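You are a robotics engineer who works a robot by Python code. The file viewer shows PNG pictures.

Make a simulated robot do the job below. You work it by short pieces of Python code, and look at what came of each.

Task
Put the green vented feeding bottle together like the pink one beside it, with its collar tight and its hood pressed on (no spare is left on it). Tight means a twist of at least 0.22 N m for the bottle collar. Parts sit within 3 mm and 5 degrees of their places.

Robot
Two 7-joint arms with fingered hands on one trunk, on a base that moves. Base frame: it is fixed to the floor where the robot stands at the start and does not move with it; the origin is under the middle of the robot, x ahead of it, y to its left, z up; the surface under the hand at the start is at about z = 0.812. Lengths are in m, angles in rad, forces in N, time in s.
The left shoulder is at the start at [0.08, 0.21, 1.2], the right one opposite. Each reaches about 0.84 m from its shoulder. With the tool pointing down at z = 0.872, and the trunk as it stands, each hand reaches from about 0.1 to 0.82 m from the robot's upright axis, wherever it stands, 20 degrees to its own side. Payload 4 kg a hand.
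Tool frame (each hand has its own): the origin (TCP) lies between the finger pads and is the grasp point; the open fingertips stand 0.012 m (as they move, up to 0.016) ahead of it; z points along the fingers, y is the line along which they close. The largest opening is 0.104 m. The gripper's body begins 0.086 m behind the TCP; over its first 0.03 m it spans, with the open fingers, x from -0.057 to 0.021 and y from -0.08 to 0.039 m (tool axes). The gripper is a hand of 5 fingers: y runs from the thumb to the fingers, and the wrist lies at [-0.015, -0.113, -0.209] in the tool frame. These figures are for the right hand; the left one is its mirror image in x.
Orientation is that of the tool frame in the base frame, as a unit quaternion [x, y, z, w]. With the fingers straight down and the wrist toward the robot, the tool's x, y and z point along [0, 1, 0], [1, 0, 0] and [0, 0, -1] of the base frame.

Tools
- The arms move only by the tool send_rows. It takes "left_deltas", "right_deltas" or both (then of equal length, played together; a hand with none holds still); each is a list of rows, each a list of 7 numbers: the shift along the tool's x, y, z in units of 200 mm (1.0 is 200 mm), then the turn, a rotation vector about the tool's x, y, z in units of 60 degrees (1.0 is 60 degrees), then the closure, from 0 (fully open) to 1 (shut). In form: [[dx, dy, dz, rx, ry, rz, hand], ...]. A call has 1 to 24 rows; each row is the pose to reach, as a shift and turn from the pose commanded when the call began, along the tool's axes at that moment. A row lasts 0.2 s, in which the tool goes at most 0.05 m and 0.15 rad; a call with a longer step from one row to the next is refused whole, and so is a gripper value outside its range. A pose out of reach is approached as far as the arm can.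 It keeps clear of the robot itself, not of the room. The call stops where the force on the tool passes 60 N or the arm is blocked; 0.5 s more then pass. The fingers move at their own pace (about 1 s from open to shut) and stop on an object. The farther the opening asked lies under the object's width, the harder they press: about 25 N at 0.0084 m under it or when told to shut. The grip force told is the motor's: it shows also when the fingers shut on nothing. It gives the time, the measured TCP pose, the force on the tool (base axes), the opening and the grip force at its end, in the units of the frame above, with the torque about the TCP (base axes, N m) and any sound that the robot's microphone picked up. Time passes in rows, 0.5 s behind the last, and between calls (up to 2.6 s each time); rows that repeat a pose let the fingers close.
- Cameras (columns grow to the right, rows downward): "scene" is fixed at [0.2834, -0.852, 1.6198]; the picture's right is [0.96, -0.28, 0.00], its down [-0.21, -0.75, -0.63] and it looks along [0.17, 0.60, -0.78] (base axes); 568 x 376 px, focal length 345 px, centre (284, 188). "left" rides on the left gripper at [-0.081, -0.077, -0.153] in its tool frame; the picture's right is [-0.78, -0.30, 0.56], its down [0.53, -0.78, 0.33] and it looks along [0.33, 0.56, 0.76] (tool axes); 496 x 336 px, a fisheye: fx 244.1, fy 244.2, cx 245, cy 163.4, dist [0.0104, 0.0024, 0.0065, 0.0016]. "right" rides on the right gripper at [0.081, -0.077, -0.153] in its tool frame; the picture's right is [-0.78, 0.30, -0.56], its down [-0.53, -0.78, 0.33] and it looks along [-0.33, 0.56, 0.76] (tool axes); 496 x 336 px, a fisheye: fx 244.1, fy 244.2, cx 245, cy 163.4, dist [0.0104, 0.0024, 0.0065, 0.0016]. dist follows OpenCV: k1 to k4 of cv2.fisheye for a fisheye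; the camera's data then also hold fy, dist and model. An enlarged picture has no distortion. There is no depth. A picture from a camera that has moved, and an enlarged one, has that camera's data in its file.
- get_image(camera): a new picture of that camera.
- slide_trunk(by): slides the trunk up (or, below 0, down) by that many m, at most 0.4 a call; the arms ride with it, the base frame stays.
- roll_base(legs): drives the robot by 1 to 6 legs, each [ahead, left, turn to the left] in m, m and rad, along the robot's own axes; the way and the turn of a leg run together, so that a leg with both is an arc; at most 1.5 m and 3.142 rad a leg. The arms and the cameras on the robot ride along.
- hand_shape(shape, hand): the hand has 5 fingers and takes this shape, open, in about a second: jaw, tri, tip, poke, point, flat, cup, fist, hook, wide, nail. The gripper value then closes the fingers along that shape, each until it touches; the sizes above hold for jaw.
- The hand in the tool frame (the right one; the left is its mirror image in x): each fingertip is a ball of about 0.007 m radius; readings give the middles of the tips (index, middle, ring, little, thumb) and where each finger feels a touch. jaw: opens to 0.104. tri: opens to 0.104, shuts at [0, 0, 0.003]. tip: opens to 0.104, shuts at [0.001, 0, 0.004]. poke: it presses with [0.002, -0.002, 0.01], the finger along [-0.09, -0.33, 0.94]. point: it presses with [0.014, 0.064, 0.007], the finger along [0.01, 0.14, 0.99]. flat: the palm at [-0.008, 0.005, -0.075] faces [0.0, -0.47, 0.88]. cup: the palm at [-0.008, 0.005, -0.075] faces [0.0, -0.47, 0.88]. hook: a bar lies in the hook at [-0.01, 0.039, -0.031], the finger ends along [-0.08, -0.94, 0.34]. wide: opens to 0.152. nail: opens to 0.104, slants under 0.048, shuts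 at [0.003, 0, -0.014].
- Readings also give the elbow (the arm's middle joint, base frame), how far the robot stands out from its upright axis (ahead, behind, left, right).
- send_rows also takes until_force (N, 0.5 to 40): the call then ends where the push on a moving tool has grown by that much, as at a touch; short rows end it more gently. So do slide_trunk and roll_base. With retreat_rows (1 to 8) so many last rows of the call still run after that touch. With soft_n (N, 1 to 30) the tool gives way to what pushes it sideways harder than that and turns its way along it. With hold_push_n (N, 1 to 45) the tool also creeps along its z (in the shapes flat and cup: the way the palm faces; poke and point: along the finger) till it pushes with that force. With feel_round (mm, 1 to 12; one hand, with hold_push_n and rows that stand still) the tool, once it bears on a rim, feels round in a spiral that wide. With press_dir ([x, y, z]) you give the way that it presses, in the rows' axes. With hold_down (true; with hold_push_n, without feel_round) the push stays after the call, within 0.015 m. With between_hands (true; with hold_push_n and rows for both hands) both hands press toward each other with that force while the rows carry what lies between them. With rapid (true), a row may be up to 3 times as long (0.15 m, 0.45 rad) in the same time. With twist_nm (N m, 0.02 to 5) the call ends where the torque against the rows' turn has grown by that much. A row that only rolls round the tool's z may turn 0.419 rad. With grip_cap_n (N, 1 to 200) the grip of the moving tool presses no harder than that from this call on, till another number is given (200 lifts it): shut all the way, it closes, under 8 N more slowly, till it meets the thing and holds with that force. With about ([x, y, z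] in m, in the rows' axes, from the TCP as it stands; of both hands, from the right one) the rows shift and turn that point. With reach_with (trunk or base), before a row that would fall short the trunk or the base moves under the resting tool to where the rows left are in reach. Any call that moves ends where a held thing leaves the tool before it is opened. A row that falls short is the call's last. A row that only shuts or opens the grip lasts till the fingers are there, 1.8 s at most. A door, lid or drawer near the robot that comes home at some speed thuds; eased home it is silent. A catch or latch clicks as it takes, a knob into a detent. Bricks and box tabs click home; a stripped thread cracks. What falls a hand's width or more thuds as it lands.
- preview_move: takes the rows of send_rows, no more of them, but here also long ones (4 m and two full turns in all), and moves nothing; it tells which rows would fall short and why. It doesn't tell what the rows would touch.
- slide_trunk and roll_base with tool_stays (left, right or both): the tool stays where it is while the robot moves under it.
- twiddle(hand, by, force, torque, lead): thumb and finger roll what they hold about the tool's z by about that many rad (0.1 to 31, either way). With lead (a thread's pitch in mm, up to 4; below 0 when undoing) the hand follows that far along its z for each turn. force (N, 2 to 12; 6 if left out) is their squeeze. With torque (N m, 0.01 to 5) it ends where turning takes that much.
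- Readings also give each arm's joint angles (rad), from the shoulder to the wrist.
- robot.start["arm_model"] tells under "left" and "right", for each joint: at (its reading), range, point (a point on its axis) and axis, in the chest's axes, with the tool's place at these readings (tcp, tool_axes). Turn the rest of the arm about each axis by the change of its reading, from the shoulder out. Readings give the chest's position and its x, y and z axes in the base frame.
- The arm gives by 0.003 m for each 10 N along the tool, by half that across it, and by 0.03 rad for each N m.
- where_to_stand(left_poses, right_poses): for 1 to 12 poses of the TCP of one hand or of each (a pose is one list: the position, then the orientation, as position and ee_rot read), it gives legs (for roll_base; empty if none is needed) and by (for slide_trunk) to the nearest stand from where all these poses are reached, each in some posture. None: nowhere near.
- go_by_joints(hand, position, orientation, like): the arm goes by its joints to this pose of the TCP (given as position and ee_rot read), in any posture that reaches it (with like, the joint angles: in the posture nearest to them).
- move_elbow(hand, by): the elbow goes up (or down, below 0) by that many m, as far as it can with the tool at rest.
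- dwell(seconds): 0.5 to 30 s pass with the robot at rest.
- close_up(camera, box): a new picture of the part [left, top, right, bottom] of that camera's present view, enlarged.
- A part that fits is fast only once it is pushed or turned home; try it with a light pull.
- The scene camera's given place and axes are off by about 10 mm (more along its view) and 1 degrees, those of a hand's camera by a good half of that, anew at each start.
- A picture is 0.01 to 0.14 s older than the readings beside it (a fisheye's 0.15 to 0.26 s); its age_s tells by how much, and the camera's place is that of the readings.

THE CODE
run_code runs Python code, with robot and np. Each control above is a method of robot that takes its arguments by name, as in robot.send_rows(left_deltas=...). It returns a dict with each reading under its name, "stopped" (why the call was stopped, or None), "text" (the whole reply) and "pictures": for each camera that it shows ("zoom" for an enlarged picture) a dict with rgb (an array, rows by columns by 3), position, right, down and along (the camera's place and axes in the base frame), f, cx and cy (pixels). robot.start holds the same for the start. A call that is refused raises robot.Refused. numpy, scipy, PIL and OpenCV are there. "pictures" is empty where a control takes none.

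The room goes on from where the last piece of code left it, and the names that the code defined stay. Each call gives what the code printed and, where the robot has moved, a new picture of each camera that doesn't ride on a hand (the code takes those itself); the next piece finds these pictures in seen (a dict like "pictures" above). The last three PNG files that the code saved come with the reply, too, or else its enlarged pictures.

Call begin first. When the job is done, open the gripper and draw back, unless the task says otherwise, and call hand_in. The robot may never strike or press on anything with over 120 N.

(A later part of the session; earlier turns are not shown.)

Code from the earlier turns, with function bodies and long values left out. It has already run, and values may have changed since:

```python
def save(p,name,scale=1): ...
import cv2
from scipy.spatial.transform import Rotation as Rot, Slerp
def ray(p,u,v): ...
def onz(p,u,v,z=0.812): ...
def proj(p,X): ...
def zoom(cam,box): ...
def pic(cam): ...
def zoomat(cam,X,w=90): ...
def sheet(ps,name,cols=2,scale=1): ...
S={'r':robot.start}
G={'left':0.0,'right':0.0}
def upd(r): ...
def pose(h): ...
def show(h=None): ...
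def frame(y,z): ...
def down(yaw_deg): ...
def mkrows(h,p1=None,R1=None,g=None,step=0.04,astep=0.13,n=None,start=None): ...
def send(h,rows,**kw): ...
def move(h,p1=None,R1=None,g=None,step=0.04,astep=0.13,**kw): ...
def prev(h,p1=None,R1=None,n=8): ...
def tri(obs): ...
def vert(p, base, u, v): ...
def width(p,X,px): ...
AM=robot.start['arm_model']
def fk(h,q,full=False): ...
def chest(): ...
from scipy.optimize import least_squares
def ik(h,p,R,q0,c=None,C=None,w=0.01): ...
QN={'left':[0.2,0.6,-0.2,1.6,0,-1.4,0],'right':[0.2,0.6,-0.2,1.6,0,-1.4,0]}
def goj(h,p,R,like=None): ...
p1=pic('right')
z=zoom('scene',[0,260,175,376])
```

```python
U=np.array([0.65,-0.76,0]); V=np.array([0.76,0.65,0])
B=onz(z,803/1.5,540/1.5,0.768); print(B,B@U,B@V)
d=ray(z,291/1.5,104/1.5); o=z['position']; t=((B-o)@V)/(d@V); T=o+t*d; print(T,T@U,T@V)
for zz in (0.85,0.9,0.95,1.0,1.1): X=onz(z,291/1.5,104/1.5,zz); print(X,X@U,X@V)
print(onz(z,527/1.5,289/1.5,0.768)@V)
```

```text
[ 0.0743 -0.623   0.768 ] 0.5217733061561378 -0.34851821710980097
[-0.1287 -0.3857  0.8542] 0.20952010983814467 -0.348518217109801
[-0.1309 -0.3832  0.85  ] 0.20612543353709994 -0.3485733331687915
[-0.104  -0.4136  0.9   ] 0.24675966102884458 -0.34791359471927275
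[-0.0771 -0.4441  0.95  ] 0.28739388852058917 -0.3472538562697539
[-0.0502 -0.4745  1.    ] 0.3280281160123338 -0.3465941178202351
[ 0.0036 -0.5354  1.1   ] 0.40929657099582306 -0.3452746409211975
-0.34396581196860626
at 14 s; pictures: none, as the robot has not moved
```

```python
r=upd(robot.roll_base(legs=[[0.07,0.06,0],[0,0,-0.86]])); print(r['stopped'],r['robot x, y, heading']); show()
save(pic('left'),'a.png',2)
```

```text
None [0.071, 0.0582, -0.877]
left p [ 0.6078 -0.1432  1.1506] y [ 0.643 -0.766  0.002] z [ 0.001 -0.002 -1.   ] F [-0.1, 0.5, -0.9] M [-0.03, 0.02, 0.02] gap 0.1034 gf 0.1 q [1.086, 1.272, -1.084, 1.883, 1.014, -1.58, 0.565] elb [0.5582, 0.21, 1.2089]
right p [ 0.2247 -0.4631  1.1506] y [ 0.639 -0.769  0.001] z [-0.003 -0.003 -1.   ] F [0.6, -0.6, -0.4] M [0.0, 0.0, 0.01] gap 0.1035 gf 0.1 q [0.991, 1.45, -1.241, 1.922, 1.07, -1.499, 0.838] elb [-0.1438, -0.4131, 1.2586]
at 18 s; pictures: scene, a.png
```

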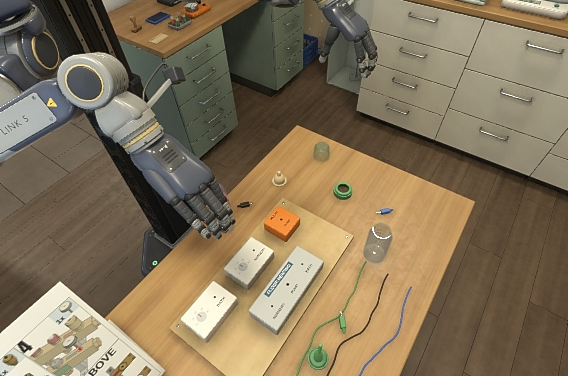

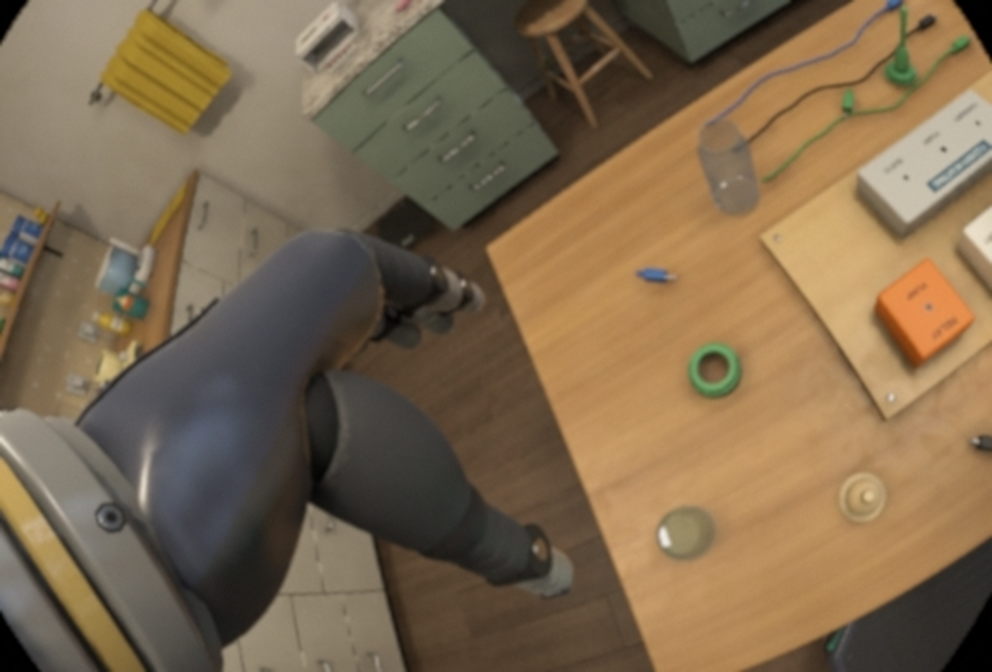

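```python
r=upd(robot.roll_base(legs=[[0.15,0,0]])); print(r['stopped'],r['robot x, y, heading']); show()
sheet([pic('left'),pic('right')],'a.png',scale=1.5)
```

```text
None [0.1669, -0.0569, -0.871]
left p [ 0.705  -0.2581  1.1501] y [ 0.645 -0.765 -0.002] z [-0.001  0.002 -1.   ] F [-0.2, -0.2, 0.7] M [0.01, 0.02, -0.02] gap 0.1034 gf 0.1 q [1.087, 1.272, -1.084, 1.885, 1.016, -1.581, 0.565] elb [0.6573, 0.1001, 1.2017]
right p [ 0.3214 -0.5789  1.1498] y [ 0.641 -0.767 -0.001] z [-0.004 -0.001 -1.   ] F [-0.2, -0.1, 0.5] M [-0.01, 0.03, 0.02] gap 0.1035 gf 0.1 q [0.991, 1.45, -1.239, 1.923, 1.07, -1.501, 0.838] elb [-0.0461, -0.5289, 1.2594]
at 20 s; pictures: scene, a.png
```

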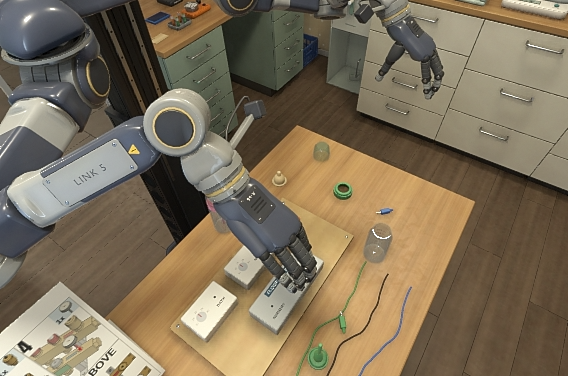

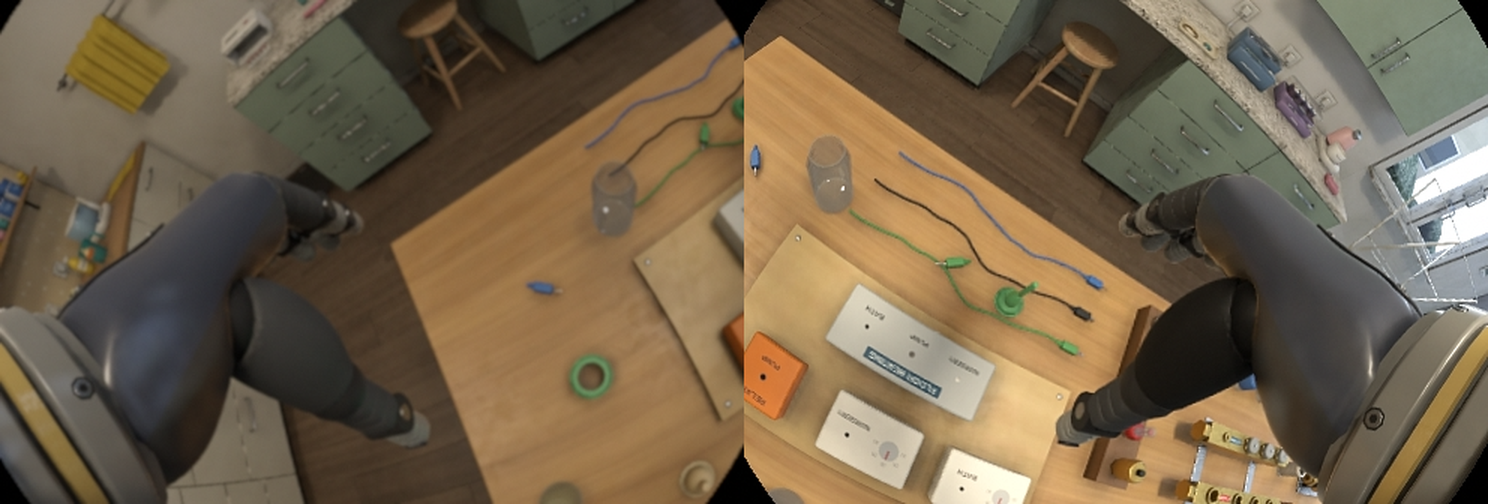

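```python
HD=-0.871; O=np.array([0.1669,-0.0569,0]); RH=Rot.from_euler('z',HD)
def W(x,y,z): return O+RH.apply([x,y,z])
def Wd(x,y,z): return RH.apply([x,y,z])
def toR(p): return RH.inv().apply(np.array(p)-O)
def dn(yaw): return down(np.degrees(HD)+yaw)
pr=pic('right')
s0=robot.start['pictures']['scene']
sc=pic('scene')
pxs=dict(relay=(563,439),nurs=(507.5,500),bath=(429.5,594),fb=(604.5,528),fp=(575.5,569),fn=(544,612),sFL=(693.5,474),sNR=(356.5,652))
pxr=dict(relay=(763,377),nurs=(847,435),fb=(867,326),fp=(912,354),fn=(958,381),sFL=(797,238))
LM={}
for k,(u,v) in pxr.items():
    X,res=tri([(sc,pxs[k][0]/2,pxs[k][1]/2),(pr,(u-744)/1.5,v/1.5)]); print(k,X,res); LM[k]=X
for k in ('bath',): LM[k]=onz(sc,pxs[k][0]/2,pxs[k][1]/2,LM['nurs'][2])
LM['sNR']=onz(sc,356.5/2,652/2,LM['sFL'][2])
LM['sFR']=onz(pr,(1059-744)/1.5,397/1.5,LM['sFL'][2])
LM['sNL']=LM['sFL']+LM['sNR']-LM['sFR']
for k in LM: print(k,toR(LM[k]))
```

```text
relay [ 0.4115 -0.3044  0.7701] [0.0204 0.0204]
nurs [ 0.3089 -0.3963  0.8092] [0.0213 0.0213]
fb [ 0.4256 -0.4671  0.7851] [0.0177 0.0177]
fp [ 0.371 -0.513  0.796] [0.0187 0.0187]
fn [ 0.3174 -0.5565  0.808 ] [0.0202 0.0202]
sFL [ 0.6019 -0.3874  0.7042] [0.0149 0.0149]
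relay [0.3469 0.0277 0.7701]
nurs [ 0.3511 -0.11    0.8092]
fb [ 0.4804 -0.0662  0.7851]
fp [ 0.4804 -0.1377  0.796 ]
fn [ 0.4792 -0.2066  0.808 ]
sFL [0.533  0.1199 0.7042]
bath [ 0.3693 -0.2547  0.8092]
sNR [ 0.3012 -0.3435  0.7042]
sFR [ 0.5216 -0.4086  0.7042]
sNL [0.3126 0.1849 0.7042]
at 20 s; pictures: none, as the robot has not moved
```

```python
from scipy import ndimage as ndi
LM={}
for k,(u,v) in pxr.items(): LM[k]=onz(pr,(u-744)/1.5,v/1.5,0.775 if k[0]=='s' else 0.81)
LM['sFR']=onz(pr,(1059-744)/1.5,397/1.5,0.775)
LM['bath']=onz(pr,(968-744)/1.5,487/1.5,0.81)
OBS=[]
def detect(z,uv,rad):
    # blob of given pixel radius near uv
    img=z['rgb'].astype(float); H,Wd_=img.shape[:2]; u,v=uv; s=int(max(rad*4,14))
    l,t=int(round(u))-s,int(round(v))-s
    if l<0 or t<0 or l+2*s>=Wd_ or t+2*s>=H: return None,None
    c=img[t:t+2*s+1,l:l+2*s+1]; med=np.median(c.reshape(-1,3),0)
    d=ndi.gaussian_filter(np.linalg.norm(c-med,axis=2),0.7)
    yy,xx=np.mgrid[:2*s+1,:2*s+1]; near=np.hypot(xx-s,yy-s)<s*0.8
    th=max(25,0.45*d[near].max()); m=ndi.binary_fill_holes(ndi.binary_closing(d>th,iterations=1))
    lab,n=ndi.label(m); best=None
    for i in range(1,n+1):
        a=(lab==i); ar=a.sum()
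        if ar<0.25*np.pi*rad**2 or ar>3*np.pi*rad**2: continue
        cy,cx=ndi.center_of_mass(a); dd=np.hypot(cx-s,cy-s)
        if best is None or dd<best[0]: best=(dd,cx,cy)
    crop=cv2.resize(c.astype(np.uint8),(120,120),interpolation=cv2.INTER_CUBIC)
    if best is None: return None,crop
    k=120/(2*s+1); cv2.drawMarker(crop,(int((best[1]+.5)*k),int((best[2]+.5)*k)),(255,0,0),cv2.MARKER_CROSS,9,1)
    return np.array([l+best[1]+0.5,t+best[2]+0.5]),crop
CAL={'left':np.zeros(6),'right':np.zeros(6),'scene':np.zeros(6)}
def corr(p,cam,x=None):
    x=CAL[cam] if x is None else x
    M=np.stack([p['right'],p['down'],p['along']],1); q=dict(p)
    q['position']=np.array(p['position'])+M@x[:3]; M2=M@Rot.from_rotvec(x[3:]).as_matrix()
    q['right'],q['down'],q['along']=M2.T; return q
def zat(cam,X,w=None,p=None):
    p=pic(cam) if p is None else p
    u,v=proj(corr(p,cam),X)[0]; H,Wi=p['rgb'].shape[:2]
    if w is None: w=94 if cam=='scene' else 70
    h=w*H/Wi if cam=='scene' else w
    if not(0<u<Wi and 0<v<H): return None
    l=np.clip(u-w/2,0,Wi-w); t=np.clip(v-h/2,0,H-h)
    return zoom(cam,[round(l),round(t),round(l+w),round(t+h)])
def collect(cam,names=None):
    p=pic(cam); crops=[]; out=[]
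    for k in (names or LM):
        z=zat(cam,LM[k],p=p)
        if z is None: continue
        zc=corr(z,cam); uv=proj(zc,LM[k])[0]; dist=(LM[k]-z['position'])@z['along']
        got,crop=detect(z,uv,z['f']*(0.0035 if k[0]=='s' else 0.0025)/dist)
        if crop is not None:
            cv2.putText(crop,k,(2,12),0,0.45,(0,0,255),1); crops.append(crop)
        if got is not None: out.append((cam,k,{a:b for a,b in z.items() if a!='rgb'},got))
    return out,crops
o,cr=collect('right'); sheet(cr,'a.png',cols=8)
print([(a[1],a[3]) for a in o])
```

```text
[('nurs', array([297.2561, 205.2317])), ('fb', array([285.6856, 228.3443])), ('fp', array([281.9022, 223.3715])), ('fn', array([274.7837, 215.6419])), ('sFL', array([294.5976, 249.6775])), ('sFR', array([267.415 , 221.6975])), ('bath', array([238.3496, 373.1195]))]
at 20 s; pictures: a.png
```

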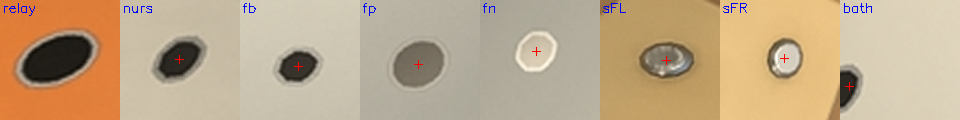

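```python
RAD=dict(relay=0.004,nurs=0.003,bath=0.003,fb=0.003,fp=0.004,fn=0.003,sFL=0.004,sFR=0.004,sNL=0.004,sNR=0.004)
def collect(cam,names=None):
    p=pic(cam); crops=[]; out=[]
    for k in (names or LM):
        z=zat(cam,LM[k],p=p)
        if z is None: continue
        zc=corr(z,cam); uv=proj(zc,LM[k])[0]; D=LM[k]-z['position']; dist=D@z['along']; st=np.sqrt(np.linalg.norm(D)/dist)
        got,crop=detect(z,uv,z['f']*RAD[k]/dist*st)
        if crop is not None:
            cv2.putText(crop,k,(2,12),0,0.45,(0,0,255),1); crops.append(crop)
        if got is not None: out.append((cam,k,{a:b for a,b in z.items() if a!='rgb'},got))
    return out,crops
LM['bath']=onz(pr,(968-744)/1.5,497/1.5,0.81)
allc=[]
o,cr=collect('right'); OBS+=o; allc+=cr
for P,yaw in ((W(0.50,-0.25,1.10),-10),(W(0.45,-0.28,1.05),0)):
    move('right',P,dn(yaw)); o,cr=collect('right'); OBS+=o; allc+=cr
sheet(allc,'a.png',cols=8); show('right')
```

```text
right p [ 0.242  -0.5803  1.048 ] y [ 0.643 -0.766 -0.004] z [-0.006 -0.    -1.   ] F [1.2, -0.7, 0.6] M [0.0, 0.01, -0.01] gap 0.1035 gf 0.0 q [1.377, 1.225, -1.538, 2.07, 0.88, -1.253, 0.684] elb [-0.1321, -0.4568, 1.1983]
at 22 s; pictures: scene, a.png
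```

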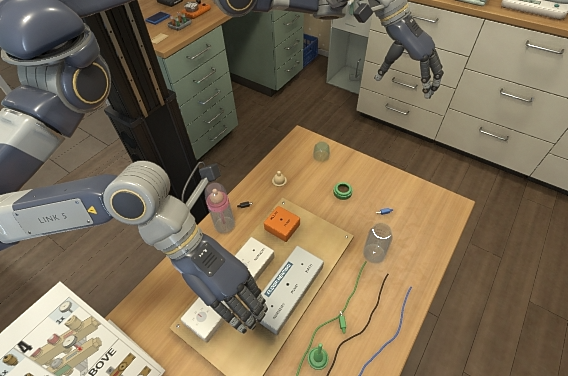

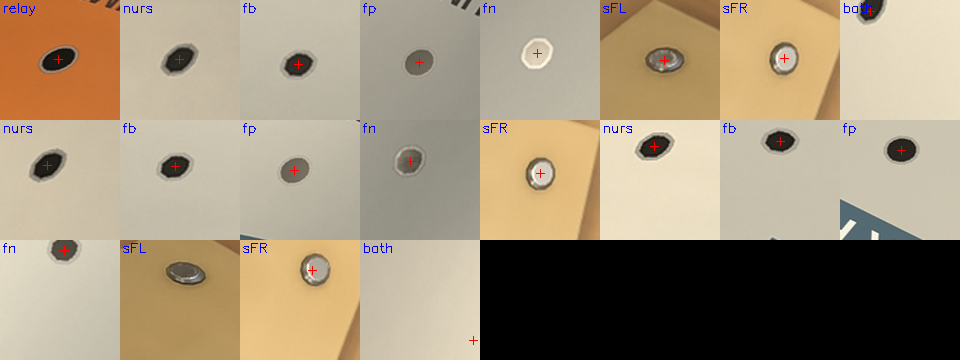

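```python
OBS=[o for o in OBS if o[1]!='bath']; LM.pop('bath',None)
def BA(verbose=True):
    names=[k for k in LM if sum(o[1]==k for o in OBS)>=2]; cams=['left','right','scene']
    obs=[o for o in OBS if o[1] in names]
    x0=np.r_[np.concatenate([CAL[c] for c in cams]),np.concatenate([LM[k] for k in names])]
    pri=np.r_[[0.006]*3,[0.01]*3,[0.006]*3,[0.01]*3,[0.03]*3,[0.04]*3]
    def f(x):
        out=[]
        for cam,k,z,uv in obs:
            i=cams.index(cam); j=names.index(k); X=x[18+3*j:21+3*j]
            q=corr(z,cam,x[6*i:6*i+6]); d=ray(q,*uv); D=X-q['position']
            out.append(np.cross(d,D)/(0.0004 if cam=='scene' else 0.001))
        return np.r_[np.concatenate(out),x[:18]/pri]
    s=least_squares(f,x0,loss='soft_l1',f_scale=1.5,x_scale=0.01)
    for i,c in enumerate(cams): CAL[c]=s.x[6*i:6*i+6]
    for j,k in enumerate(names): LM[k]=s.x[18+3*j:21+3*j]
    res=np.linalg.norm(s.fun[:-18].reshape(-1,3),axis=1)
    if verbose:
        for c in cams: print(c,CAL[c][:3]*1000,np.degrees(CAL[c][3:]))
        for k in names: print(k,toR(LM[k]),[f'{o[0][0]}{r:.1f}' for o,r in zip(obs,res) if o[1]==k])
    return obs,res
BA()
allc=[]
for P,yaw in ((W(0.42,-0.20,1.08),20),(W(0.50,-0.12,1.08),40),(W(0.55,-0.10,1.08),10),(W(0.50,-0.05,1.08),-20)):
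    move('right',P,dn(yaw)); o,cr=collect('right'); OBS+=o; allc+=cr; show('right')
sheet(allc,'a.png',cols=8); BA()
```

```text
left [0. 0. 0.] [0. 0. 0.]
right [7.6898 2.9848 2.9942] [ 0.6488  0.6746 -0.2003]
scene [ 0.  0. -0.] [-0.  0. -0.]
nurs [ 0.3476 -0.1332  0.8456] ['r1.0', 'r0.9', 'r0.1']
fb [ 0.4696 -0.0979  0.8476] ['r0.7', 'r0.8', 'r0.2']
fp [ 0.4692 -0.1601  0.8493] ['r0.4', 'r0.3', 'r0.1']
fn [ 0.4687 -0.2225  0.8508] ['r0.1', 'r0.1', 'r0.1']
sFL [0.5154 0.0508 0.8089] ['r0.4', 'r0.4']
sFR [ 0.5124 -0.3699  0.8208] ['r0.7', 'r0.7', 'r0.1']
right p [ 0.285  -0.5065  1.0831] y [ 0.866 -0.5   -0.004] z [-0.004 -0.    -1.   ] F [-0.4, -0.5, -0.2] M [0.01, 0.01, -0.03] gap 0.1035 gf 0.0 q [1.264, 1.281, -1.461, 2.185, 1.063, -1.267, 0.539] elb [-0.114, -0.4807, 1.2184]
right p [ 0.3975 -0.5144  1.0794] y [ 0.985 -0.173  0.002] z [ 0.001 -0.002 -1.   ] F [0.1, 0.0, 0.2] M [-0.03, 0.05, -0.01] gap 0.1035 gf 0.0 q [0.88, 1.325, -1.408, 1.812, 1.236, -1.145, 0.208] elb [-0.0127, -0.5338, 1.2237]
right p [ 0.4435 -0.5443  1.0805] y [ 0.767 -0.642  0.001] z [ 0.002  0.001 -1.   ] F [0.8, 0.6, 0.2] M [-0.03, 0.01, 0.02] gap 0.1035 gf 0.1 q [0.648, 1.377, -1.424, 1.703, 0.906, -1.309, 0.876] elb [0.0551, -0.5475, 1.2399]
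right p [ 0.4488 -0.4731  1.0787] y [ 0.344 -0.939 -0.001] z [ 0.004  0.003 -1.   ] F [-0.9, 0.1, 0.5] M [0.01, -0.02, 0.03] gap 0.1035 gf 0.0 q [0.332, 1.368, -1.433, 1.747, 0.733, -1.799, 1.6] elb [0.1451, -0.5318, 1.2368]
left [0. 0. 0.] [0. 0. 0.]
right [-0.84    1.0254 -3.0641] [0.3564 0.4716 0.3928]
scene [-0. -0. -0.] [-0.  0. -0.]
relay [0.326  0.0048 0.8279] ['r18.2', 'r1.2', 'r1.8', 'r0.8']
nurs [ 0.3436 -0.1206  0.8488] ['r1.8', 'r3.0', 'r0.6', 'r0.4', 'r1.8', 'r0.7']
fb [ 0.4655 -0.0858  0.8478] ['r1.6', 'r2.3', 'r0.4', 'r0.8', 'r22.0', 'r3.1', 'r0.8']
fp [ 0.4653 -0.148   0.8497] ['r2.1', 'r1.4', 'r1.0', 'r0.9', 'r2.2', 'r1.1', 'r1.1']
fn [ 0.4639 -0.2104  0.8499] ['r1.5', 'r1.5', 'r0.9', 'r0.6', 'r0.6']
sFL [0.5139 0.063  0.8099] ['r2.4', 'r0.8', 'r1.6', 'r2.7', 'r6.0', 'r1.2']
sFR [ 0.5053 -0.3576  0.8203] ['r0.1', 'r1.7', 'r0.9', 'r1.3']
at 28 s; pictures: scene, a.png
```

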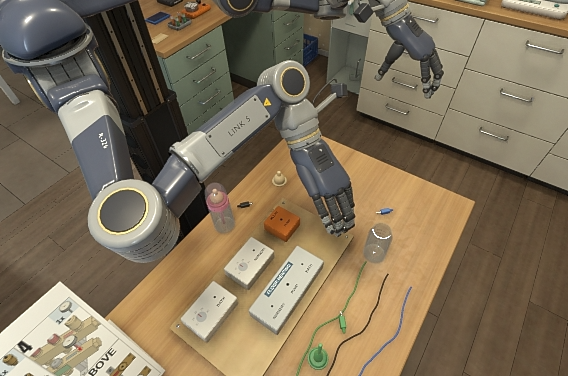

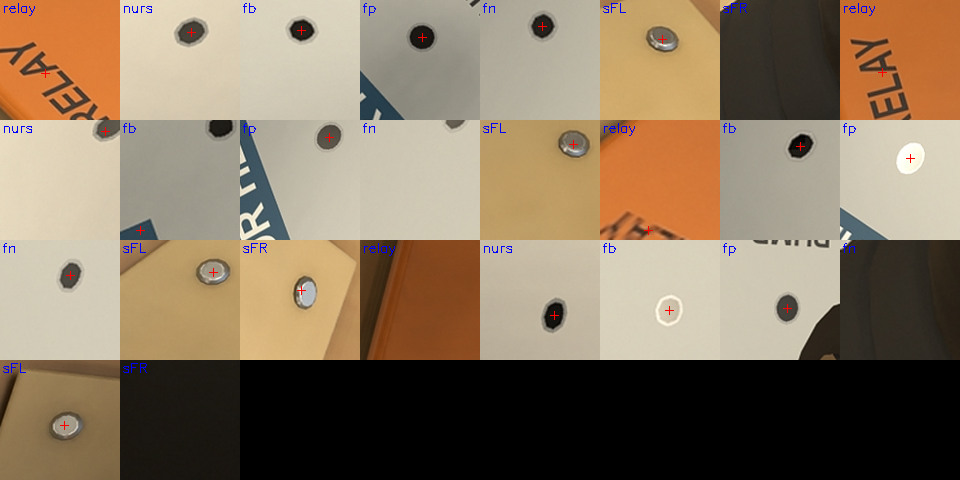

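```python
obs,res=BA(False)
bad=[id(o) for o,r in zip(obs,res) if r>5]
first_relay=[o for o in OBS if o[1]=='relay'][0]
OBS=[o for o in OBS if id(o) not in bad and o[1]!='relay']+[first_relay]
LM['relay']=onz(corr(first_relay[2],'right'),*first_relay[3],0.849)
# rough scene observations to start with
sc=pic('scene'); meta={a:b for a,b in sc.items() if a!='rgb'}
tmp=[('scene',k,meta,np.array(pxs[k])/2) for k in ('relay','nurs','fb','fp','fn','sFL')]
OBS+=tmp; BA()
move('right',W(0.45,-0.30,1.15),dn(0))
LM['bath']=onz(corr(sc,'scene'),*(np.array(pxs['bath'])/2),0.849)
LM['sNR']=onz(corr(sc,'scene'),*(np.array(pxs['sNR'])/2),0.82)
LM['sNL']=LM['sFL']+LM['sNR']-LM['sFR']
o,allc=collect('right'); OBS+=o
move('right',W(0.33,-0.42,1.2),dn(0))
o,cr=collect('right'); OBS+=o; allc+=cr
o,cr=collect('scene'); allc+=cr
OBS=[x for x in OBS if x[0]!='scene']+o
sheet(allc,'a.png',cols=10); BA(); show('right')
```

```text
left [0. 0. 0.] [0. 0. 0.]
right [-2.2634  1.8004 -5.2143] [0.6031 0.6582 0.5785]
scene [-12.3923 -18.1165  12.6832] [-0.0941 -1.4643  0.6027]
relay [ 0.3473 -0.002   0.8427] ['r0.3', 's0.1']
nurs [ 0.3436 -0.119   0.8488] ['r1.4', 'r3.6', 'r0.4', 'r0.7', 'r1.1', 'r0.4', 's0.1']
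fb [ 0.466  -0.0842  0.8496] ['r1.6', 'r2.4', 'r0.7', 'r1.2', 'r2.4', 'r0.6', 's0.3']
fp [ 0.4656 -0.1469  0.8491] ['r1.8', 'r1.9', 'r0.5', 'r1.0', 'r1.2', 'r0.6', 'r1.3', 's0.3']
fn [ 0.4643 -0.209   0.8494] ['r1.3', 'r1.5', 'r1.0', 'r0.3', 'r0.8', 's0.4']
sFL [0.5135 0.0641 0.8126] ['r1.3', 'r1.0', 'r1.5', 'r2.3', 'r0.7', 's0.1']
sFR [ 0.5057 -0.3566  0.8204] ['r0.4', 'r1.8', 'r1.0', 'r2.1']
left [0. 0. 0.] [0. 0. 0.]
right [-2.1988  1.8058 -5.1267] [0.6541 0.6738 0.4841]
scene [ -9.0492 -16.5851  12.849 ] [ 0.0518 -1.6123  1.021 ]
relay [ 0.3484 -0.0036  0.8475] ['r0.9', 's0.3']
nurs [ 0.3439 -0.1192  0.8503] ['r1.1', 'r3.4', 'r0.9', 'r0.9', 'r1.2', 'r0.1', 'r1.5', 'r0.7', 's0.4']
fb [ 0.466  -0.0844  0.8498] ['r1.4', 'r2.3', 'r0.8', 'r1.1', 'r2.8', 'r0.7', 'r1.8', 'r0.5', 's0.2']
fp [ 0.4653 -0.1468  0.8509] ['r1.3', 'r1.9', 'r0.9', 'r0.9', 'r1.6', 'r1.3', 'r0.7', 'r1.9', 'r0.3', 's0.2']
fn [ 0.4642 -0.209   0.8508] ['r1.0', 'r1.7', 'r1.1', 'r0.5', 'r0.5', 'r1.6', 'r0.7', 's0.1']
sFL [0.5131 0.0636 0.8126] ['r1.1', 'r0.8', 'r1.6', 'r3.0', 'r0.8', 'r1.4', 'r1.0', 's0.2']
sFR [ 0.5064 -0.3574  0.8194] ['r0.4', 'r1.7', 'r0.8', 'r1.8', 'r1.1', 'r0.8']
bath [ 0.3419 -0.2646  0.8512] ['r1.4', 'r0.9', 's0.2']
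sNR [ 0.3023 -0.3558  0.8128] ['r1.6', 'r0.9', 's0.2']
right p [ 0.0572 -0.5795  1.1942] y [ 0.641 -0.767 -0.   ] z [-0.005 -0.004 -1.   ] F [-0.1, 0.5, 0.2] M [0.01, 0.0, -0.02] gap 0.1035 gf 0.0 q [1.796, 1.264, -0.853, 2.028, 1.499, -1.698, 0.086] elb [-0.1995, -0.3645, 1.1968]
at 32 s; pictures: scene, a.png
```

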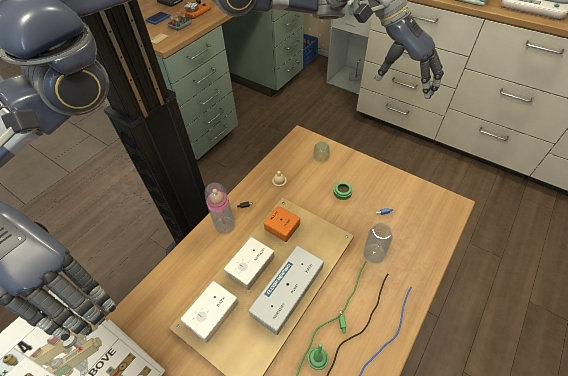

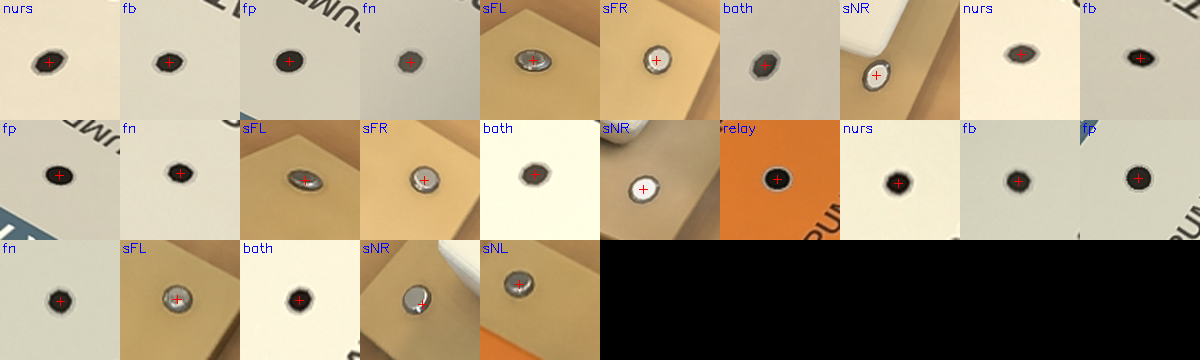

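```python
OBS=[o for o in OBS if not(o[0]=='scene' and o[1]=='sNR')]
move('right',W(0.45,-0.36,1.2),dn(0))
def capture(cam,names=None):
    o,cr=collect(cam,names); return o,cr
allc=[]
for i,(P,yaw) in enumerate(((W(0.48,0.12,1.12),0),(W(0.45,0.02,1.10),15),(W(0.52,0.08,1.08),-25),(W(0.42,0.15,1.08),-10),(W(0.52,-0.02,1.12),25))):
    move('left',P,dn(yaw)); o,cr=collect('left'); OBS+=o; allc+=cr; show('left')
    BA(False)
sheet(allc,'a.png',cols=10); BA()
```

```text
left p [ 0.5647 -0.3486  1.1195] y [ 0.645 -0.765  0.001] z [ 0.002  0.001 -1.   ] F [-0.4, -0.9, -0.4] M [0.01, -0.04, -0.02] gap 0.1034 gf 0.1 q [0.637, 1.279, -1.236, 1.979, 0.796, -1.726, 1.08] elb [0.6653, -0.0292, 1.2062]
left p [ 0.4735 -0.3873  1.1001] y [ 0.819 -0.573  0.   ] z [ 0.003  0.004 -1.   ] F [0.4, 0.7, 0.3] M [-0.02, -0.03, 0.0] gap 0.1034 gf 0.0 q [0.241, 1.424, -1.422, 1.859, 0.817, -1.892, 1.691] elb [0.6313, -0.1411, 1.2552]
left p [ 0.5637 -0.4042  1.0786] y [ 0.256 -0.967 -0.001] z [-0.006 -0.001 -1.   ] F [-0.2, -0.3, -0.7] M [0.0, 0.02, 0.01] gap 0.1034 gf 0.0 q [0.681, 1.384, -1.452, 1.765, 1.026, -1.196, 0.668] elb [0.6721, -0.0192, 1.2407]
left p [ 0.5492 -0.2797  1.0811] y [ 0.502 -0.865  0.004] z [ 0.001 -0.004 -1.   ] F [0.1, 0.4, 0.3] M [-0.01, -0.02, -0.02] gap 0.1034 gf 0.1 q [0.995, 1.36, -1.504, 2.236, 0.885, -1.415, 1.044] elb [0.6687, 0.0742, 1.2346]
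left p [ 0.4891 -0.4648  1.1183] y [ 0.907 -0.421 -0.005] z [-0.003  0.005 -1.   ] F [1.0, 0.0, 0.1] M [0.0, 0.02, -0.02] gap 0.1034 gf 0.0 q [0.042, 1.489, -1.379, 1.452, 0.812, -1.871, 1.67] elb [0.5959, -0.1899, 1.271]
left [-4.3378  2.3583  2.4129] [ 0.5533  0.0376 -0.5637]
right [-0.2321  0.2013 -3.2479] [0.5738 0.3721 0.6904]
scene [-11.3096  -9.9704  13.3168] [ 0.4999 -1.3587  0.8732]
relay [ 0.3515 -0.0039  0.8516] ['r1.3', 's0.1', 'l0.9', 'l0.3', 'l5.3', 'l1.5', 'l0.7']
nurs [ 0.3458 -0.1179  0.8507] ['r1.4', 'r3.2', 'r1.4', 'r1.4', 'r0.2', 'r0.6', 'r1.6', 'r0.7', 's0.3', 'l1.1', 'l0.3', 'l6.0', 'l2.0']
fb [ 0.4677 -0.0835  0.8511] ['r1.5', 'r2.7', 'r1.3', 'r1.7', 'r2.7', 'r0.7', 'r1.8', 'r0.6', 's0.2', 'l0.9', 'l0.3', 'l2.9', 'l0.9', 'l0.1']
fp [ 0.4668 -0.1456  0.8514] ['r1.3', 'r2.2', 'r1.4', 'r1.4', 'r0.9', 'r1.2', 'r0.9', 'r1.7', 'r0.5', 's0.2', 'l0.8', 'l0.4', 'l4.4', 'l1.2', 'l0.2']
fn [ 0.4659 -0.2078  0.8511] ['r1.1', 'r1.7', 'r1.7', 'r1.0', 'r0.2', 'r1.5', 'r0.8', 's0.1', 'l1.0', 'l0.6', 'l5.8', 'l1.7', 'l0.5']
sFL [0.5147 0.0641 0.8155] ['r1.2', 'r1.5', 'r2.2', 'r1.8', 'r0.9', 'r1.4', 'r1.0', 's0.1', 'l0.6', 'l0.7', 'l2.2', 'l0.6', 'l0.5']
sFR [ 0.5077 -0.3563  0.8172] ['r0.4', 'r1.9', 'r1.8', 'r2.1', 'r0.7', 'r1.5', 'l8.8', 'l3.9']
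bath [ 0.3437 -0.263   0.8506] ['r1.5', 'r0.9', 's0.2']
sNR [ 0.3034 -0.3532  0.8174] ['r1.0', 'r1.0']
sNL [0.31   0.0662 0.8167] ['s0.1', 'l0.8', 'l0.7', 'l7.1', 'l1.1']
at 41 s; pictures: scene, a.png
```

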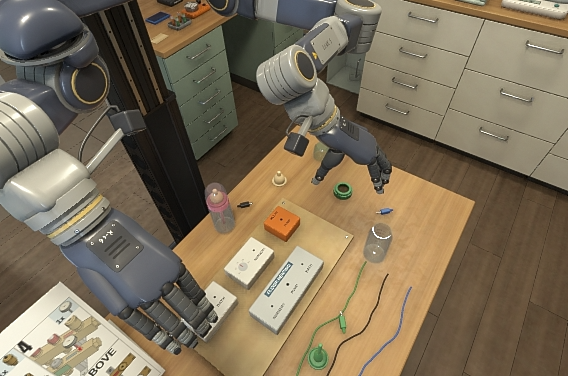

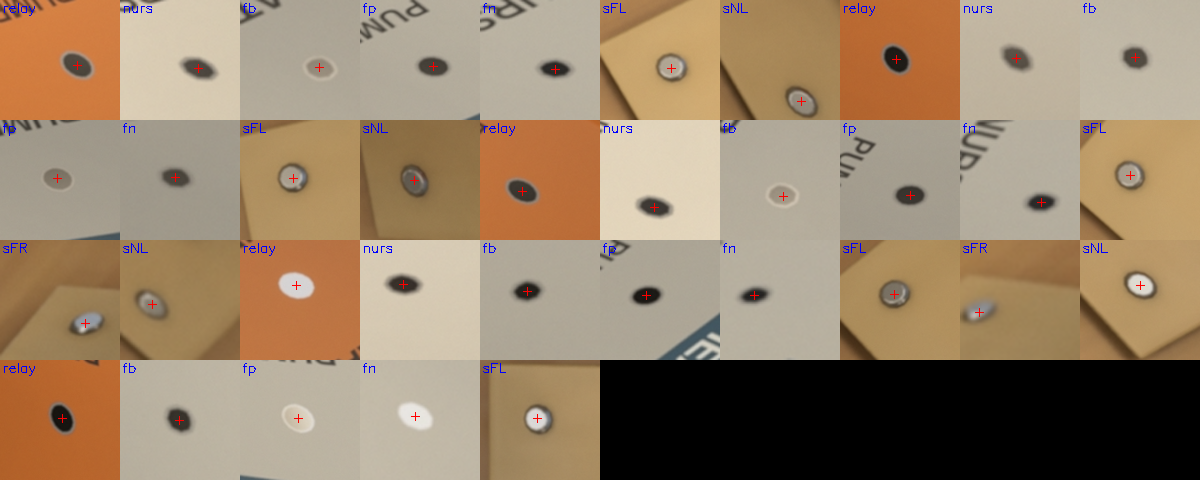

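```python
move('left',W(0.50,0.25,1.12),dn(0))
sc=pic('scene'); scc=corr(sc,'scene')
PX=dict(bottle=(374.3,253.6),vent=(318,358.7),collar=(343,192),hood=(321,154.5),teat=(279,180),pink=(225,225))
PT={k:onz(scc,*v,0.81) for k,v in PX.items()}
ZS={}
def crop(z,X,cam,s=110,k=4):
    u,v=proj(corr(z,cam),X)[0]; H,Wi=z['rgb'].shape[:2]
    l=int(np.clip(u-s,0,max(0,Wi-2*s))); t=int(np.clip(v-s,0,max(0,H-2*s)))
    q=dict(corr(z,cam)); c=z['rgb'][t:t+2*s,l:l+2*s]
    q['rgb']=cv2.resize(np.ascontiguousarray(c).astype(np.uint8),None,fx=k,fy=k,interpolation=cv2.INTER_CUBIC)
    q['f']=z['f']*k; q['cx']=(z['cx']-l)*k; q['cy']=(z['cy']-t)*k
    return q
for k,X in PT.items():
    print(k,X,toR(X))
    ZS[k]=zat('scene',X+[0,0,0.05 if k in('bottle','pink') else 0.02],p=sc)
C={k:crop(ZS[k],PT[k]+[0,0,dz],'scene',s,kk) for k,dz,s,kk in (('vent',0.035,100,2.5),('teat',0.02,62,4),('collar',0.01,83,3),('hood',0.02,83,3))}
sheet(list(C.values()),'a.png')
Cb=crop(ZS['bottle'],PT['bottle']+[0,0,0.055],'scene',140,3); save(Cb,'b.png')
```

```text
bottle [ 0.5989 -0.4734  0.81  ] [0.5968 0.0622 0.81  ]
vent [ 0.3757 -0.6695  0.81  ] [ 0.6031 -0.2348  0.81  ]
collar [ 0.5985 -0.2594  0.81  ] [0.4329 0.1997 0.81  ]
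hood [ 0.589  -0.0925  0.81  ] [0.2991 0.3    0.81  ]
teat [ 0.4288 -0.1578  0.81  ] [0.2458 0.1354 0.81  ]
pink [ 0.2409 -0.2729  0.81  ] [ 0.2128 -0.0825  0.81  ]
at 43 s; pictures: scene, a.png, b.png
```

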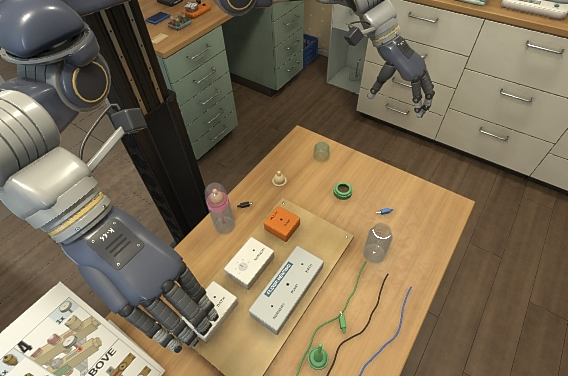

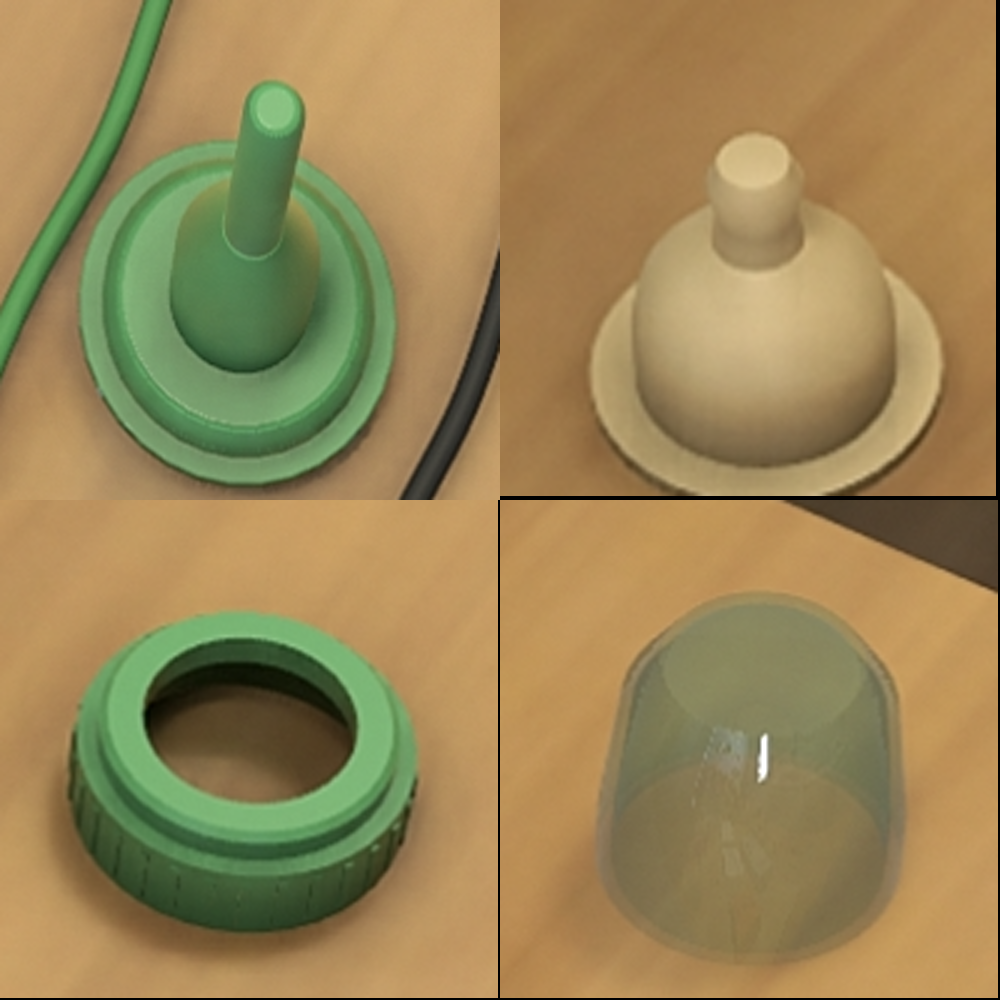

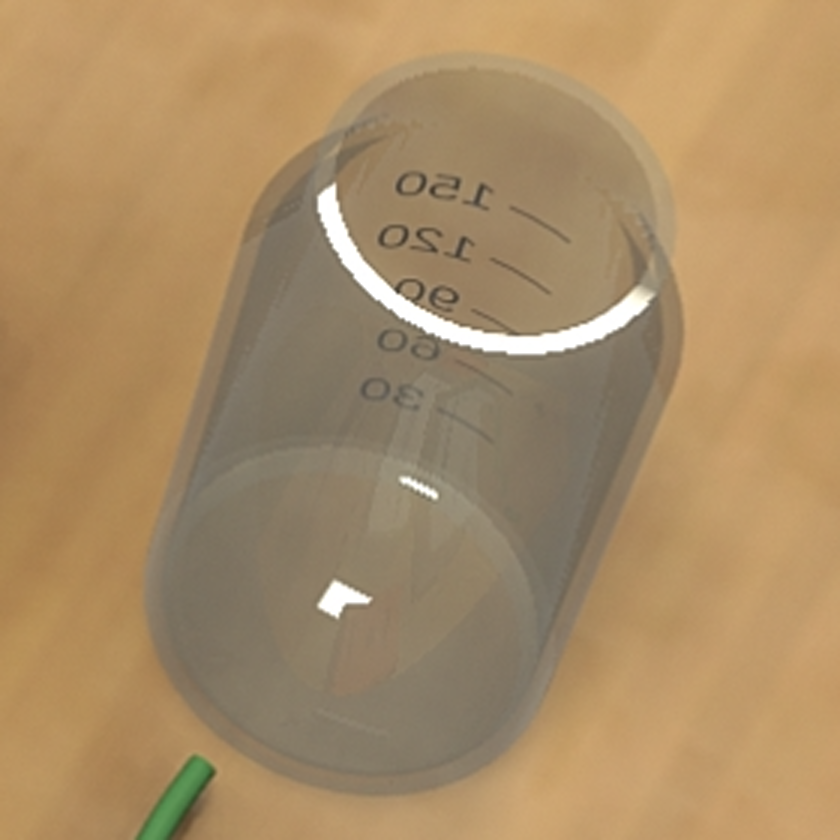

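```python
def fitcirc(p,pts,z):
    P=np.array([onz(p,u,v,z) for u,v in pts])[:,:2]
    A=np.c_[2*P,np.ones(len(P))]; s=np.linalg.lstsq(A,(P**2).sum(1),rcond=None)[0]
    r=np.sqrt(s[2]+s[0]**2+s[1]**2); return np.array([s[0],s[1],z]),r,np.abs(np.linalg.norm(P-s[:2],axis=1)-r).max()
def fitaxis(p,pts,xy,z0=0.85):
    f=lambda x:np.array([np.linalg.norm(onz(p,u,v,x[0])[:2]-xy[:2])-x[1] for u,v in pts])
    s=least_squares(f,[z0,0.02],x_scale=0.01); return s.x,np.abs(s.fun).max()
def off(pts,o): return [(u-o[0],v-o[1]) for u,v in pts]
ZT=0.81
v=fitcirc(C['vent'],[(80,305),(225,141),(397,322),(248,484),(120,430),(350,432),(355,195),(120,190)],ZT+0.002); print('vent',v)
print(' step',fitaxis(C['vent'],[(122,300),(235,172),(358,310),(245,428),(160,398),(325,395)],v[0],0.82), fitaxis(C['vent'],[(104,305),(230,158),(375,320),(245,456),(150,420),(335,418)],v[0],0.82))
print(' tip',vert(C['vent'],v[0],275,108),' neck',vert(C['vent'],v[0],254,228), width(C['vent'],v[0]+[0,0,.03],148), width(C['vent'],v[0]+[0,0,.085],62))
t=fitcirc(C['teat'],off([(590,365),(943,365),(860,478),(660,470),(620,295),(905,275),(630,448),(915,437)],(500,0)),ZT+0.002); print('teat',t)
print(' top',vert(C['teat'],t[0],752-500,160),'dome',width(C['teat'],t[0],260),'nip',width(C['teat'],t[0]+[0,0,.03],94))
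cb=fitcirc(C['collar'],off([(70,795),(100,868),(170,917),(250,931),(330,915),(392,868),(416,800)],(0,500)),ZT); print('collar bottom',cb)
print(' hole',fitaxis(C['collar'],off([(144,715),(245,637),(357,725),(255,803),(175,660),(330,670),(175,778),(330,778)],(0,500)),cb[0],0.83))
print(' top',fitaxis(C['collar'],off([(108,715),(240,612),(393,725),(255,832),(150,800),(350,800)],(0,500)),cb[0],0.83))
print(' shoulder',fitaxis(C['collar'],off([(77,740),(416,755),(250,876),(130,838),(370,835)],(0,500)),cb[0],0.83))
hb=fitcirc(C['hood'],off([(597,830),(625,905),(690,952),(755,965),(830,947),(885,900),(908,830)],(500,500)),ZT); print('hood bottom',hb)
print(' top',fitaxis(C['hood'],off([(662,665),(760,603),(862,672),(765,740)],(500,500)),hb[0],0.86))
bb=fitcirc(Cb,[(145,590),(170,680),(250,760),(370,797),(470,775),(540,715)],ZT+0.003); print('bottle base',bb)
print(' rim',fitaxis(Cb,[(316,190),(350,95),(470,51),(600,95),(675,205),(655,300),(520,354),(400,316)],bb[0],0.92))
print(' rim in',fitaxis(Cb,[(335,186),(375,100),(475,67),(590,105),(657,210),(640,290),(520,335),(410,302)],bb[0],0.92))
```

```text
vent (array([ 0.3757, -0.6689,  0.812 ]), np.float64(0.02250983902341823), np.float64(0.0007667320937275492))
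 step (array([0.8169, 0.0167]), np.float64(0.00048327334868153785)) (array([0.8137, 0.0193]), np.float64(0.00048343880131709524))
 tip [ 0.3757 -0.6689  0.9131]  neck [ 0.3759 -0.669   0.8555] 0.020319916241617008 0.00800558913938198
teat (array([ 0.4296, -0.1614,  0.812 ]), np.float64(0.022435140398711983), np.float64(0.00029350007295145253))
 top [ 0.429  -0.1613  0.8504] dome 0.03303300045551813 nip 0.011680750175991697
collar bottom (array([ 0.5976, -0.2605,  0.81  ]), np.float64(0.028135691141219256), np.float64(0.0004599366826073398))
 hole (array([0.8293, 0.0172]), np.float64(0.0007631115408811145))
 top (array([0.829 , 0.0229]), np.float64(0.001300104134151138))
 shoulder (array([0.8228, 0.027 ]), np.float64(0.0013357983869386886))
hood bottom (array([ 0.5889, -0.0972,  0.81  ]), np.float64(0.02785177945634664), np.float64(0.0013295196172431953))
 top (array([0.8539, 0.0173]), np.float64(0.0007535732526636543))
bottle base (array([ 0.5981, -0.4738,  0.813 ]), np.float64(0.02888335901685358), np.float64(0.00031989016822121796))
 rim (array([0.9221, 0.0229]), np.float64(0.0003284832741971208))
 rim in (array([0.9223, 0.0204]), np.float64(0.00034612228137832074))
at 43 s; pictures: none, as the robot has not moved
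```

```python
VENT=np.array([0.3757,-0.6689,0.81]); BOT=np.array([0.5981,-0.4738,0.81]); TEAT=np.array([0.4296,-0.1614,0.81]); COL=np.array([0.5976,-0.2605,0.81]); HOOD=np.array([0.5889,-0.0972,0.81])
move('right',VENT+[0,0,0.25],dn(0)); show('right')
upd(robot.hand_shape(shape='tri',hand='right')); G['right']=0
def grip(h,g,n=1,**kw):
    return send(h,[[0,0,0,0,0,0,g]]*n,**kw)
ims=[]
for g in (0,0.4,0.7,0.9):
    r=grip('right',g); print(g,r['right_finger_gap'],r['right_fingertips'],r['right_position']); ims.append(pic('right'))
sheet(ims,'a.png',scale=1.3)
save(zat('scene',pose('right')[0]+[0,0,0.03],w=170),'b.png',1.5)
```

```text
right p [ 0.3746 -0.6667  1.0564] y [ 0.647 -0.762 -0.009] z [-0.003  0.009 -1.   ] F [-0.3, -0.1, -0.2] M [0.01, 0.0, -0.01] gap 0.1035 gf 0.1 q [0.833, 1.244, -1.321, 1.511, 0.864, -1.253, 0.616] elb [0.0039, -0.5296, 1.1957]
0 0.102 [[0.0083, 0.0576, 0.0027], [-0.0088, 0.0586, 0.0036], [-0.0252, -0.0075, -0.0544], [-0.0351, -0.0078, -0.0617], [0.0002, -0.0598, 0.0018]] [0.3758, -0.667, 1.0574]
0.4 0.0614 [[0.0087, 0.038, 0.0041], [-0.0088, 0.0374, 0.0048], [-0.0247, -0.0074, -0.0553], [-0.0351, -0.0078, -0.0617], [-0.0003, -0.038, 0.0028]] [0.3758, -0.667, 1.0574]
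0.7 0.0281 [[0.0079, 0.022, 0.0039], [-0.0084, 0.0224, 0.0028], [-0.0254, -0.0075, -0.0566], [-0.0351, -0.0078, -0.0617], [-0.0007, -0.0215, 0.0029]] [0.3758, -0.667, 1.0574]
0.9 0.0109 [[0.0072, 0.0122, 0.0046], [-0.0086, 0.0122, 0.0042], [-0.0249, -0.0069, -0.0556], [-0.0351, -0.0078, -0.0617], [0.0004, -0.0131, 0.0027]] [0.3758, -0.667, 1.0573]
at 51 s; pictures: scene, a.png, b.png
```

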